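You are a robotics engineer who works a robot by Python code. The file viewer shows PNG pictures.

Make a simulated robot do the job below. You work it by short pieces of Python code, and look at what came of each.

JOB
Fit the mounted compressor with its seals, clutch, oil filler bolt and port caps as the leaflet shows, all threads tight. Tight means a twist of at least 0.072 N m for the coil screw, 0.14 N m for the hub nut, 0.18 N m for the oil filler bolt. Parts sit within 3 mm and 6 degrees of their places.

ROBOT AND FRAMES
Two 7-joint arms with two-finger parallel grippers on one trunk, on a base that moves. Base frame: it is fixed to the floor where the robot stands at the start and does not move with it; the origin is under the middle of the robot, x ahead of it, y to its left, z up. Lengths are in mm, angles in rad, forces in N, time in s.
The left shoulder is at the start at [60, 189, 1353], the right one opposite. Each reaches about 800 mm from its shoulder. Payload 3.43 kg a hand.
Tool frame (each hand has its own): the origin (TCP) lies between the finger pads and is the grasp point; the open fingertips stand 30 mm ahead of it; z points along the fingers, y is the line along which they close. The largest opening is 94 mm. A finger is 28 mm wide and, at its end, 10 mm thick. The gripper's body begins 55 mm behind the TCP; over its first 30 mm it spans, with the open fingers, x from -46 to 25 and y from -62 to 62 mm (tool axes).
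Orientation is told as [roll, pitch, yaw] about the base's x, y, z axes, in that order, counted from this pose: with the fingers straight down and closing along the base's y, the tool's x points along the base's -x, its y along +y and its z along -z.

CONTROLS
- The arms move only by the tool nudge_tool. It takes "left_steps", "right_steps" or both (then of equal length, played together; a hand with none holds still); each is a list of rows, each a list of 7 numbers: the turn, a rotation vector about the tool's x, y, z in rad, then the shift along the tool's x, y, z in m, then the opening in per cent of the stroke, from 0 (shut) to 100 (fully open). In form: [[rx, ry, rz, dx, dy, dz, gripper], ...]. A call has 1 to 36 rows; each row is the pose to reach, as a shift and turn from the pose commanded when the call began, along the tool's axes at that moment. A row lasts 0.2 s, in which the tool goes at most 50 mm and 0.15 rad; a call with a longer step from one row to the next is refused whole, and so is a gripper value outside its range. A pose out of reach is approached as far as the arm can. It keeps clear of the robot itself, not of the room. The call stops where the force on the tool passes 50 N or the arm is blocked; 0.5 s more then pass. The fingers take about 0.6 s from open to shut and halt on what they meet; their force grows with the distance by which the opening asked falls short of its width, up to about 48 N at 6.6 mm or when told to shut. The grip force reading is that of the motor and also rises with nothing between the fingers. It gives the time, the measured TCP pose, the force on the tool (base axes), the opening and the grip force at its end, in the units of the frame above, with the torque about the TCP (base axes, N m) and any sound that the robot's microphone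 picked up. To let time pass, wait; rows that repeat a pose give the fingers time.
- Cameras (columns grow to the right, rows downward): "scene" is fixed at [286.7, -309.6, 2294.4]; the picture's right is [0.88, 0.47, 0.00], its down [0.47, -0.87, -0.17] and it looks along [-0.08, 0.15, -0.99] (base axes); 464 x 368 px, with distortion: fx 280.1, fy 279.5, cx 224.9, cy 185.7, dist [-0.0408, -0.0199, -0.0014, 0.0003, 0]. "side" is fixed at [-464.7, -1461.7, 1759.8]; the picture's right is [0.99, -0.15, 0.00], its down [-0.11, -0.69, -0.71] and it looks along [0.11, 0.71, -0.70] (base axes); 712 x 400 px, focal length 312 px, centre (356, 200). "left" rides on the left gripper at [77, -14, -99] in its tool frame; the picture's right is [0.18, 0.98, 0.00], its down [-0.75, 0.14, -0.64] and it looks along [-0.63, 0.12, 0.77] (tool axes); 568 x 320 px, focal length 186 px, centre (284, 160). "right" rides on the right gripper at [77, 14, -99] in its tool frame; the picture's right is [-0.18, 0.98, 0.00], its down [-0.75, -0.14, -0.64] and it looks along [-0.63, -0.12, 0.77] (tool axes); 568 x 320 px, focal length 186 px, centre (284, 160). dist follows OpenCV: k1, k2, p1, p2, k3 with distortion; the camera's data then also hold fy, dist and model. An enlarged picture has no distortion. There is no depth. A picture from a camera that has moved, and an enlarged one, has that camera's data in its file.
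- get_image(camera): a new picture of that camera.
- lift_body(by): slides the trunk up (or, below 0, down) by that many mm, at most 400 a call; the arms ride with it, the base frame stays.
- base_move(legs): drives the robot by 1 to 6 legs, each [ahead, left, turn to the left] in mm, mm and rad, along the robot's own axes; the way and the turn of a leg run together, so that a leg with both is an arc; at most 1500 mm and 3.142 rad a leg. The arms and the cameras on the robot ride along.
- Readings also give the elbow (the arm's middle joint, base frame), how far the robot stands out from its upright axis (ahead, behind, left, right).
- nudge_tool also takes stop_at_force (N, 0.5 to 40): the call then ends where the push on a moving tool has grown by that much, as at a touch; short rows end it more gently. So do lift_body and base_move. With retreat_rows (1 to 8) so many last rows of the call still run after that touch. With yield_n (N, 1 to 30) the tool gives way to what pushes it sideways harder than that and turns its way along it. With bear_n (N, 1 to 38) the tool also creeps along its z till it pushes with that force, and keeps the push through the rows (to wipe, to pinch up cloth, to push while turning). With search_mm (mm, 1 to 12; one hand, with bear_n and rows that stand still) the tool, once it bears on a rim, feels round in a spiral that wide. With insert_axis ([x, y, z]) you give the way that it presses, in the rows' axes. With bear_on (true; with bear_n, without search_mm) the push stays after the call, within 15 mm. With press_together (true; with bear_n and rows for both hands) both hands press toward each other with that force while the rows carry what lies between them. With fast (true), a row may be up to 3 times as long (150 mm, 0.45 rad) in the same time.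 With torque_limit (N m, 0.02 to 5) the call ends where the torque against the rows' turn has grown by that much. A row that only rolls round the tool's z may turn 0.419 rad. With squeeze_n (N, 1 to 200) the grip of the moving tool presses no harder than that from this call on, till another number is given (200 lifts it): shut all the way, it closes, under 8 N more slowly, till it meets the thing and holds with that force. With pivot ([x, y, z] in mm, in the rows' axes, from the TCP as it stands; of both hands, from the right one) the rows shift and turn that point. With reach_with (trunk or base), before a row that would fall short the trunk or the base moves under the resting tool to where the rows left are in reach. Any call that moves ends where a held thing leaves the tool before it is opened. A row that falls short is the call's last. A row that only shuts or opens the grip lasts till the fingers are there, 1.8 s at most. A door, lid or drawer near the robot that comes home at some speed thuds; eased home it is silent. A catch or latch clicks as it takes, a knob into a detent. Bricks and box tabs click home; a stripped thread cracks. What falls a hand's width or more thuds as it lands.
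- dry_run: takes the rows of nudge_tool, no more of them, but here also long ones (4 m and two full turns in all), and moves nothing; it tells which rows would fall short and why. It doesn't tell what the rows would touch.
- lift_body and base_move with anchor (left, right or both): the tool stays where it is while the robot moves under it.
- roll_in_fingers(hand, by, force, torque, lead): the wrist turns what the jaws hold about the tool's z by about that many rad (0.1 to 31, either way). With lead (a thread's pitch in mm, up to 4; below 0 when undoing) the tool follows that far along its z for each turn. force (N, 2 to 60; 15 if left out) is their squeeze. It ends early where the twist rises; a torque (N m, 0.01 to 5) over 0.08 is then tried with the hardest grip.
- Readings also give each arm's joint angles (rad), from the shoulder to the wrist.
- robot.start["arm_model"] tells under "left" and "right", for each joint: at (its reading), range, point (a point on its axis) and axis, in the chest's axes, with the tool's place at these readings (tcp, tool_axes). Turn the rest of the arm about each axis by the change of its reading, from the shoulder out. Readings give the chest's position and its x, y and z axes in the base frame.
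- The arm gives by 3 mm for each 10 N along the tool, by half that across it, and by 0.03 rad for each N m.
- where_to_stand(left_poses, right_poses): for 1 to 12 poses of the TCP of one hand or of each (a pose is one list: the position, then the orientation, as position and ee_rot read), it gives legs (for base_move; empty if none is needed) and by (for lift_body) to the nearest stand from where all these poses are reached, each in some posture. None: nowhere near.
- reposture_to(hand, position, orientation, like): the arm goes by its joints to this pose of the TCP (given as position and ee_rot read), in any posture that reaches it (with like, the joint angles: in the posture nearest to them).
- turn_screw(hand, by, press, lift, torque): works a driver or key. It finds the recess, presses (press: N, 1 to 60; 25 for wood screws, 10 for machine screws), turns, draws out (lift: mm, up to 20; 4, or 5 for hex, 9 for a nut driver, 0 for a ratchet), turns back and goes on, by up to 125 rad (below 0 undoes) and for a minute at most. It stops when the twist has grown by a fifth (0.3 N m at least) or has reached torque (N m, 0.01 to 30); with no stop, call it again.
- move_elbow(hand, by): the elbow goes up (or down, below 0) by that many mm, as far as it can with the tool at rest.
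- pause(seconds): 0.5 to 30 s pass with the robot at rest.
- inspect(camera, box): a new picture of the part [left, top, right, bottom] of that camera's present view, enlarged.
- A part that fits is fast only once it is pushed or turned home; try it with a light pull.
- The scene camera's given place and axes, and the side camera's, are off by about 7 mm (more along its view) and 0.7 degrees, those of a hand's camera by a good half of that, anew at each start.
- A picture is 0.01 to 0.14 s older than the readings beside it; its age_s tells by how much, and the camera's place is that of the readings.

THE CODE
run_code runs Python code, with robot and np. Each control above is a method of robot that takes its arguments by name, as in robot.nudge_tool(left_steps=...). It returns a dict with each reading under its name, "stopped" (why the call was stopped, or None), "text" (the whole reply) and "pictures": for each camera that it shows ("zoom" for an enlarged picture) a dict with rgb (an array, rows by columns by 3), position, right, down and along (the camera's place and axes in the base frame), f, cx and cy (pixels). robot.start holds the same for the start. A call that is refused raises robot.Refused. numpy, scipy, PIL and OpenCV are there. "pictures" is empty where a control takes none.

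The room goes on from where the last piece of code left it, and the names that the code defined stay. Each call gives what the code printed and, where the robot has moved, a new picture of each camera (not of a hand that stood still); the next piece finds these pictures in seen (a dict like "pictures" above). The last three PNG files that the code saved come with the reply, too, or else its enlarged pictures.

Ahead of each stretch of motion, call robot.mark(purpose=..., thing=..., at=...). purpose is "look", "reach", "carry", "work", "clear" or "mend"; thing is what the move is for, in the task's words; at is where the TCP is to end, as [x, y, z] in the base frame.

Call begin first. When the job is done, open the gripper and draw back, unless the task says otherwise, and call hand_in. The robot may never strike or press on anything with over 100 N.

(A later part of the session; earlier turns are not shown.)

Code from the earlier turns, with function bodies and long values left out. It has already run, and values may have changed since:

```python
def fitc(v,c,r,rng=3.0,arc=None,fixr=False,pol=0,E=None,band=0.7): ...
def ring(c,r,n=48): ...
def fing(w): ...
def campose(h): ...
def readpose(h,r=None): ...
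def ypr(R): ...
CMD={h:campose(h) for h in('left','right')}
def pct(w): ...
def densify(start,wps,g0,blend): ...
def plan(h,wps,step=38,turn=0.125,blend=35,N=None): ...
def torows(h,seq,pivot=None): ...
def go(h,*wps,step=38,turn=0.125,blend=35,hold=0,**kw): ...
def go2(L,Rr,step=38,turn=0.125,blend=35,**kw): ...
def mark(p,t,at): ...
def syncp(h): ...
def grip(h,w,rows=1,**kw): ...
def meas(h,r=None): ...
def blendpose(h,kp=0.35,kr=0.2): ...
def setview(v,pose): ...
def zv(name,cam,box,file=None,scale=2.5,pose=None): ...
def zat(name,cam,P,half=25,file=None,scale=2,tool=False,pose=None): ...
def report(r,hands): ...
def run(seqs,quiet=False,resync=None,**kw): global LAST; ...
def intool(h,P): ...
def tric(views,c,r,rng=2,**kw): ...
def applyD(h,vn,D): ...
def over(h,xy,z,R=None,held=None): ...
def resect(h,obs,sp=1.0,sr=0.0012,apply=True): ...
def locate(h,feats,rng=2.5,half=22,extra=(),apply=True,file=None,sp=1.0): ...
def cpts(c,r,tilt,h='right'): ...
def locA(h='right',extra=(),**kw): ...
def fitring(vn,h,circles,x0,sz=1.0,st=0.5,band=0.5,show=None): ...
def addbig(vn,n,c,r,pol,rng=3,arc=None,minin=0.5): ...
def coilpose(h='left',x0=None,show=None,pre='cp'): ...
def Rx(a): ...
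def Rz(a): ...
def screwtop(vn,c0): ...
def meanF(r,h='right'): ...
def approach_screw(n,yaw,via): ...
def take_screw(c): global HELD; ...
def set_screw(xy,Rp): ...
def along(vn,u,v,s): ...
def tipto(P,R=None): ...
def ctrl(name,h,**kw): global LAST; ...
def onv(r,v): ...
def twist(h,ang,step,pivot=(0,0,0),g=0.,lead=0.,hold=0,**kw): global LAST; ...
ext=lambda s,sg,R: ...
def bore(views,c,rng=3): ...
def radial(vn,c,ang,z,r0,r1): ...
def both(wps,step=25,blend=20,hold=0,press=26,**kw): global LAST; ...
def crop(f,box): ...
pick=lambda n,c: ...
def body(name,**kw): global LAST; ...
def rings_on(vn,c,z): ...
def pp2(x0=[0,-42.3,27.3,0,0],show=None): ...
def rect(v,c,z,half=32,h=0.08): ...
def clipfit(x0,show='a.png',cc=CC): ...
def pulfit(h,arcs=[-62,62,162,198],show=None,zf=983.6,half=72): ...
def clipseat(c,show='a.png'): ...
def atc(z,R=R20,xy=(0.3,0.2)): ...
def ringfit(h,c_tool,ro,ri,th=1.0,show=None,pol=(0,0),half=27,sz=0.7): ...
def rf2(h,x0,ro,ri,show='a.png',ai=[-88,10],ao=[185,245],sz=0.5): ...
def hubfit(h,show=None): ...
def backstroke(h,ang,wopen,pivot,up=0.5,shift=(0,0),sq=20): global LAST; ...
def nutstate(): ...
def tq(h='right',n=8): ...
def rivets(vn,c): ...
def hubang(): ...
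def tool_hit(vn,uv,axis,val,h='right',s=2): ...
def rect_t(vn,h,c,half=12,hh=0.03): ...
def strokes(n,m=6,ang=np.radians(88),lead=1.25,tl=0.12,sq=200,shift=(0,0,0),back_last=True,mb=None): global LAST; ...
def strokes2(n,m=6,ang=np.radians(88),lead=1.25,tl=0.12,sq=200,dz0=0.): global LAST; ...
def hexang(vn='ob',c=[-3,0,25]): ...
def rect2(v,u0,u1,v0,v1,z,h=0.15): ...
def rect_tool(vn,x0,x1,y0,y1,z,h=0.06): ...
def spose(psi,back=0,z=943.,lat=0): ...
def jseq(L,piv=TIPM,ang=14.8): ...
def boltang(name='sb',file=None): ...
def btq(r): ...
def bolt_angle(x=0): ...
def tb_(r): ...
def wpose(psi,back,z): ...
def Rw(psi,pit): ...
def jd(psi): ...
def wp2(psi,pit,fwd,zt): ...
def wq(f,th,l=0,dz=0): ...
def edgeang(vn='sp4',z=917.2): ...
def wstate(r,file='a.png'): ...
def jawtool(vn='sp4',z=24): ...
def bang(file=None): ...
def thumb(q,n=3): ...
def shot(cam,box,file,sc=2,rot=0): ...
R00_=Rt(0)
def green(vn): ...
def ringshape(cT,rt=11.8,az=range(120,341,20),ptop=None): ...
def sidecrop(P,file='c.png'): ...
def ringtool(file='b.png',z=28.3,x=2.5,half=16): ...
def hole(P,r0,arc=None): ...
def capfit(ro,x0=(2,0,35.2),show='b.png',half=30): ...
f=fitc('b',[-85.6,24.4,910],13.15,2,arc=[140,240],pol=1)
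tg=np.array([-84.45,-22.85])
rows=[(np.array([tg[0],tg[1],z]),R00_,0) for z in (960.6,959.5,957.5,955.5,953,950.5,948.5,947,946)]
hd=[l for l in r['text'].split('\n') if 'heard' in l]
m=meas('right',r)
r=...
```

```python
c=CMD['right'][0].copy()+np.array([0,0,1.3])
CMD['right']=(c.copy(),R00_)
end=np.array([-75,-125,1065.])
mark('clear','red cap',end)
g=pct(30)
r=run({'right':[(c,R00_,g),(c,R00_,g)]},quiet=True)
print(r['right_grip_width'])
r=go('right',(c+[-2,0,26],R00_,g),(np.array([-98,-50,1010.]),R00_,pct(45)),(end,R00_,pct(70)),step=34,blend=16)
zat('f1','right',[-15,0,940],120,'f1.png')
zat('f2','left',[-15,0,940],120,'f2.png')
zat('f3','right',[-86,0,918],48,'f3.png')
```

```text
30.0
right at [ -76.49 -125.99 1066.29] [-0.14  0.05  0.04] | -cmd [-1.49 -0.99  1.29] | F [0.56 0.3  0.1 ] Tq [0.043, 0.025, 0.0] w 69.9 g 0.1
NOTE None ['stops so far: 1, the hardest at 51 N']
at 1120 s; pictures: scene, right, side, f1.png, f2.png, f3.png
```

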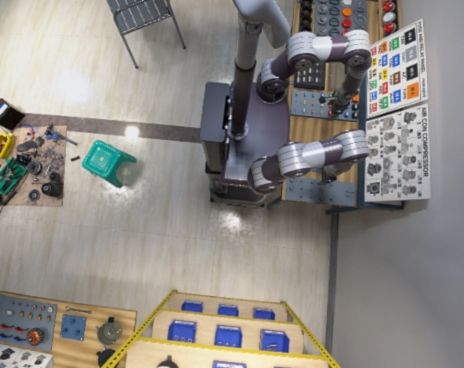

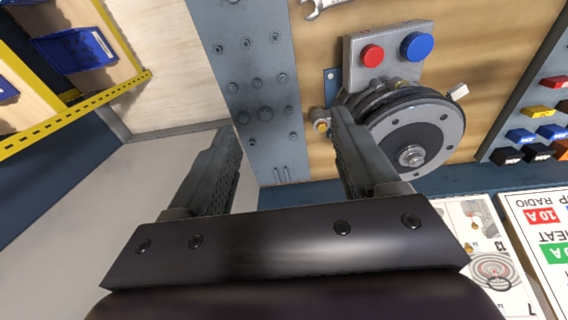

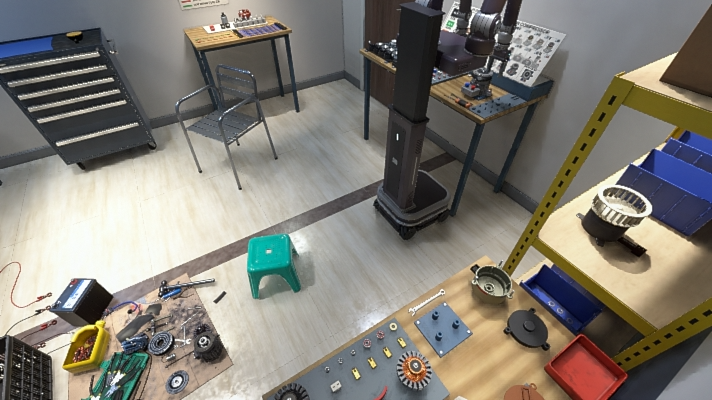

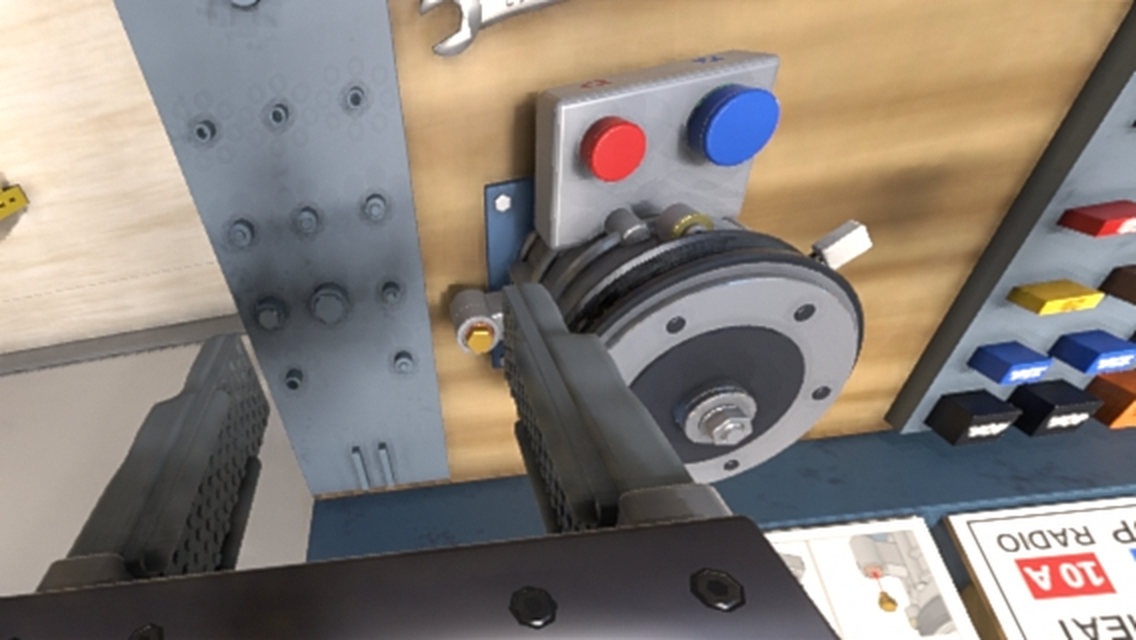

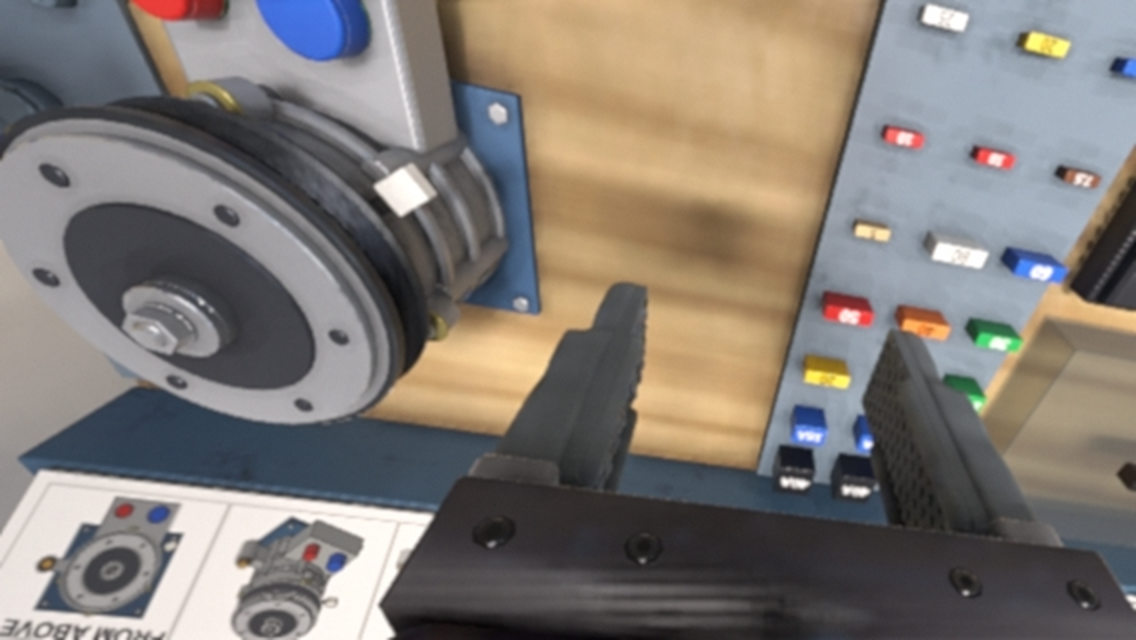

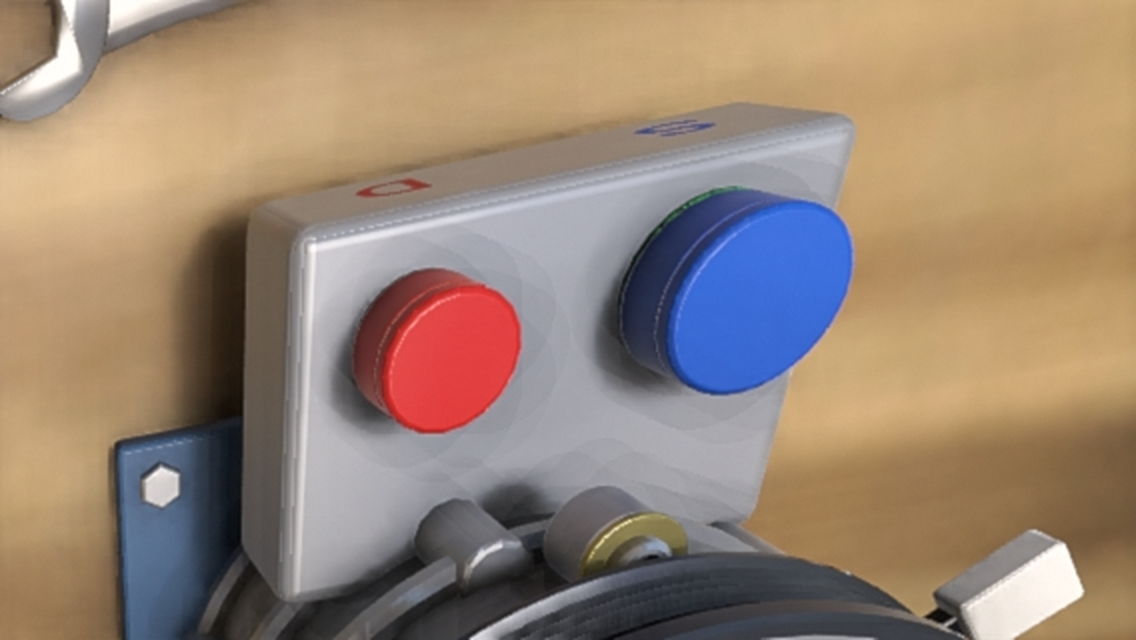

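```python
from PIL import Image
import cv2
a=robot.start['pictures']['scene']['rgb']; b=robot.get_image(camera='scene')['pictures']['scene']['rgb']
im=np.concatenate([a,b],1)
Image.fromarray(cv2.resize(im,None,fx=1.7,fy=1.7,interpolation=cv2.INTER_CUBIC)).save('g1.png')
zat('g2','right',[-0.8,-83,912],30,'g2_.png')
zat('g3','right',[0,0,1000],35,'g3_.png')
A=np.array(Image.open('g2_.png'));Bq=np.array(Image.open('g3_.png'))
Image.fromarray(np.concatenate([A[:,250:886],Bq[:,250:886]],1)).save('g2.png')
z=robot.inspect(camera='side',box=[430,55,560,128])['pictures']['zoom']['rgb']
Image.fromarray(cv2.resize(z,None,fx=1.6,fy=1.6,interpolation=cv2.INTER_CUBIC)).save('g3.png')
Image.fromarray(cv2.resize(im,None,fx=1.7,fy=1.7,interpolation=cv2.INTER_CUBIC)).save('g1.png')
```

```text
at 1120 s; pictures: g2.png, g3.png, g1.png
```

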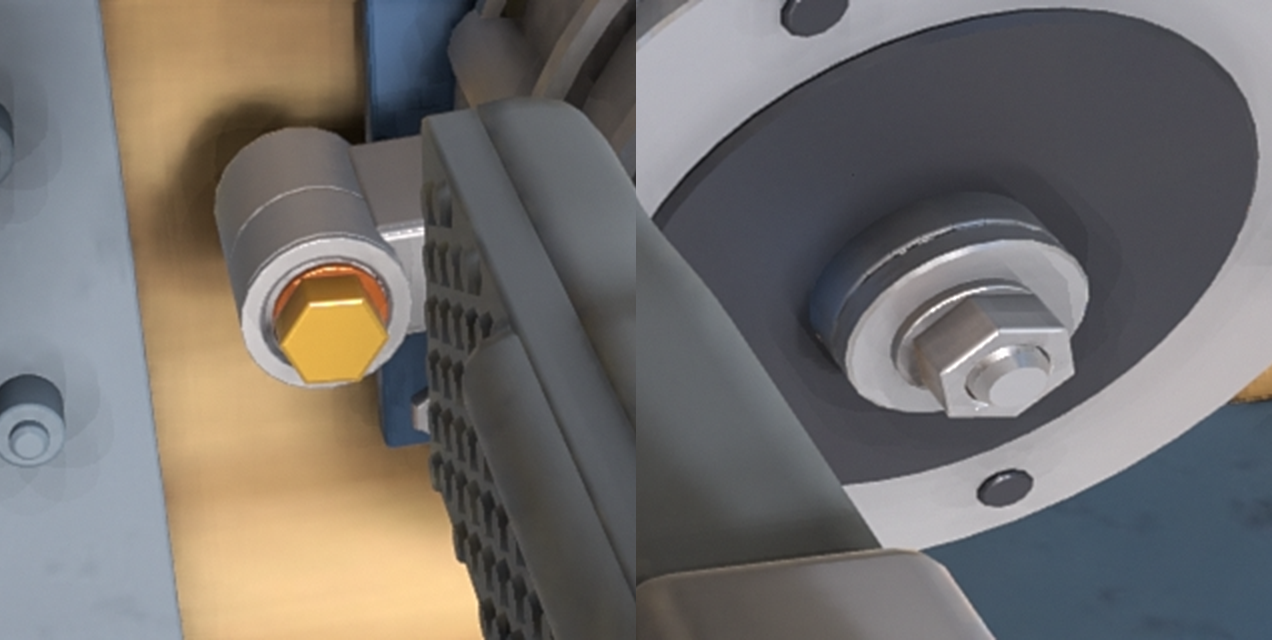

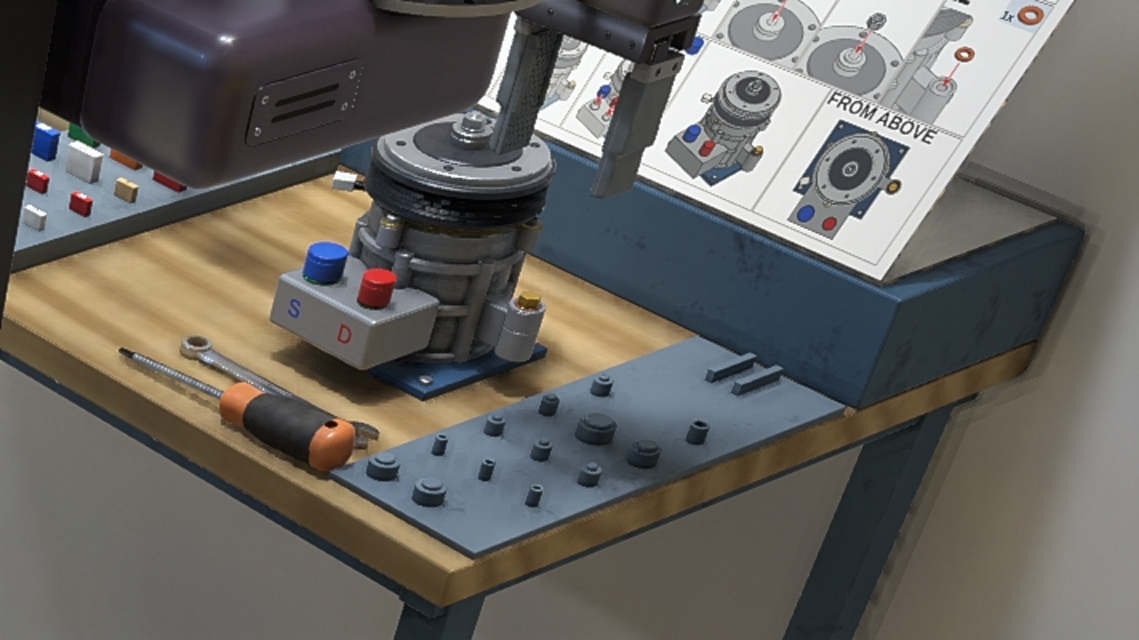

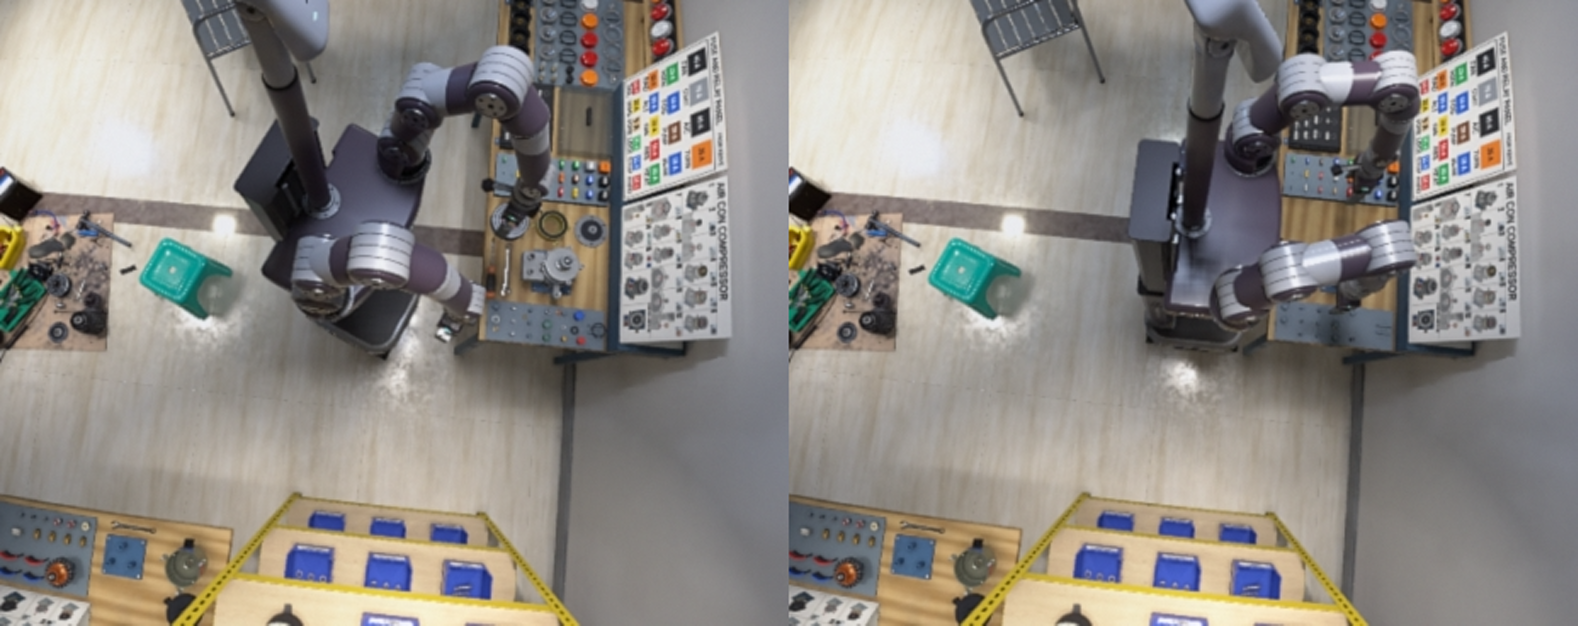

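Request:
hand_in()

```text
Handed in.
```

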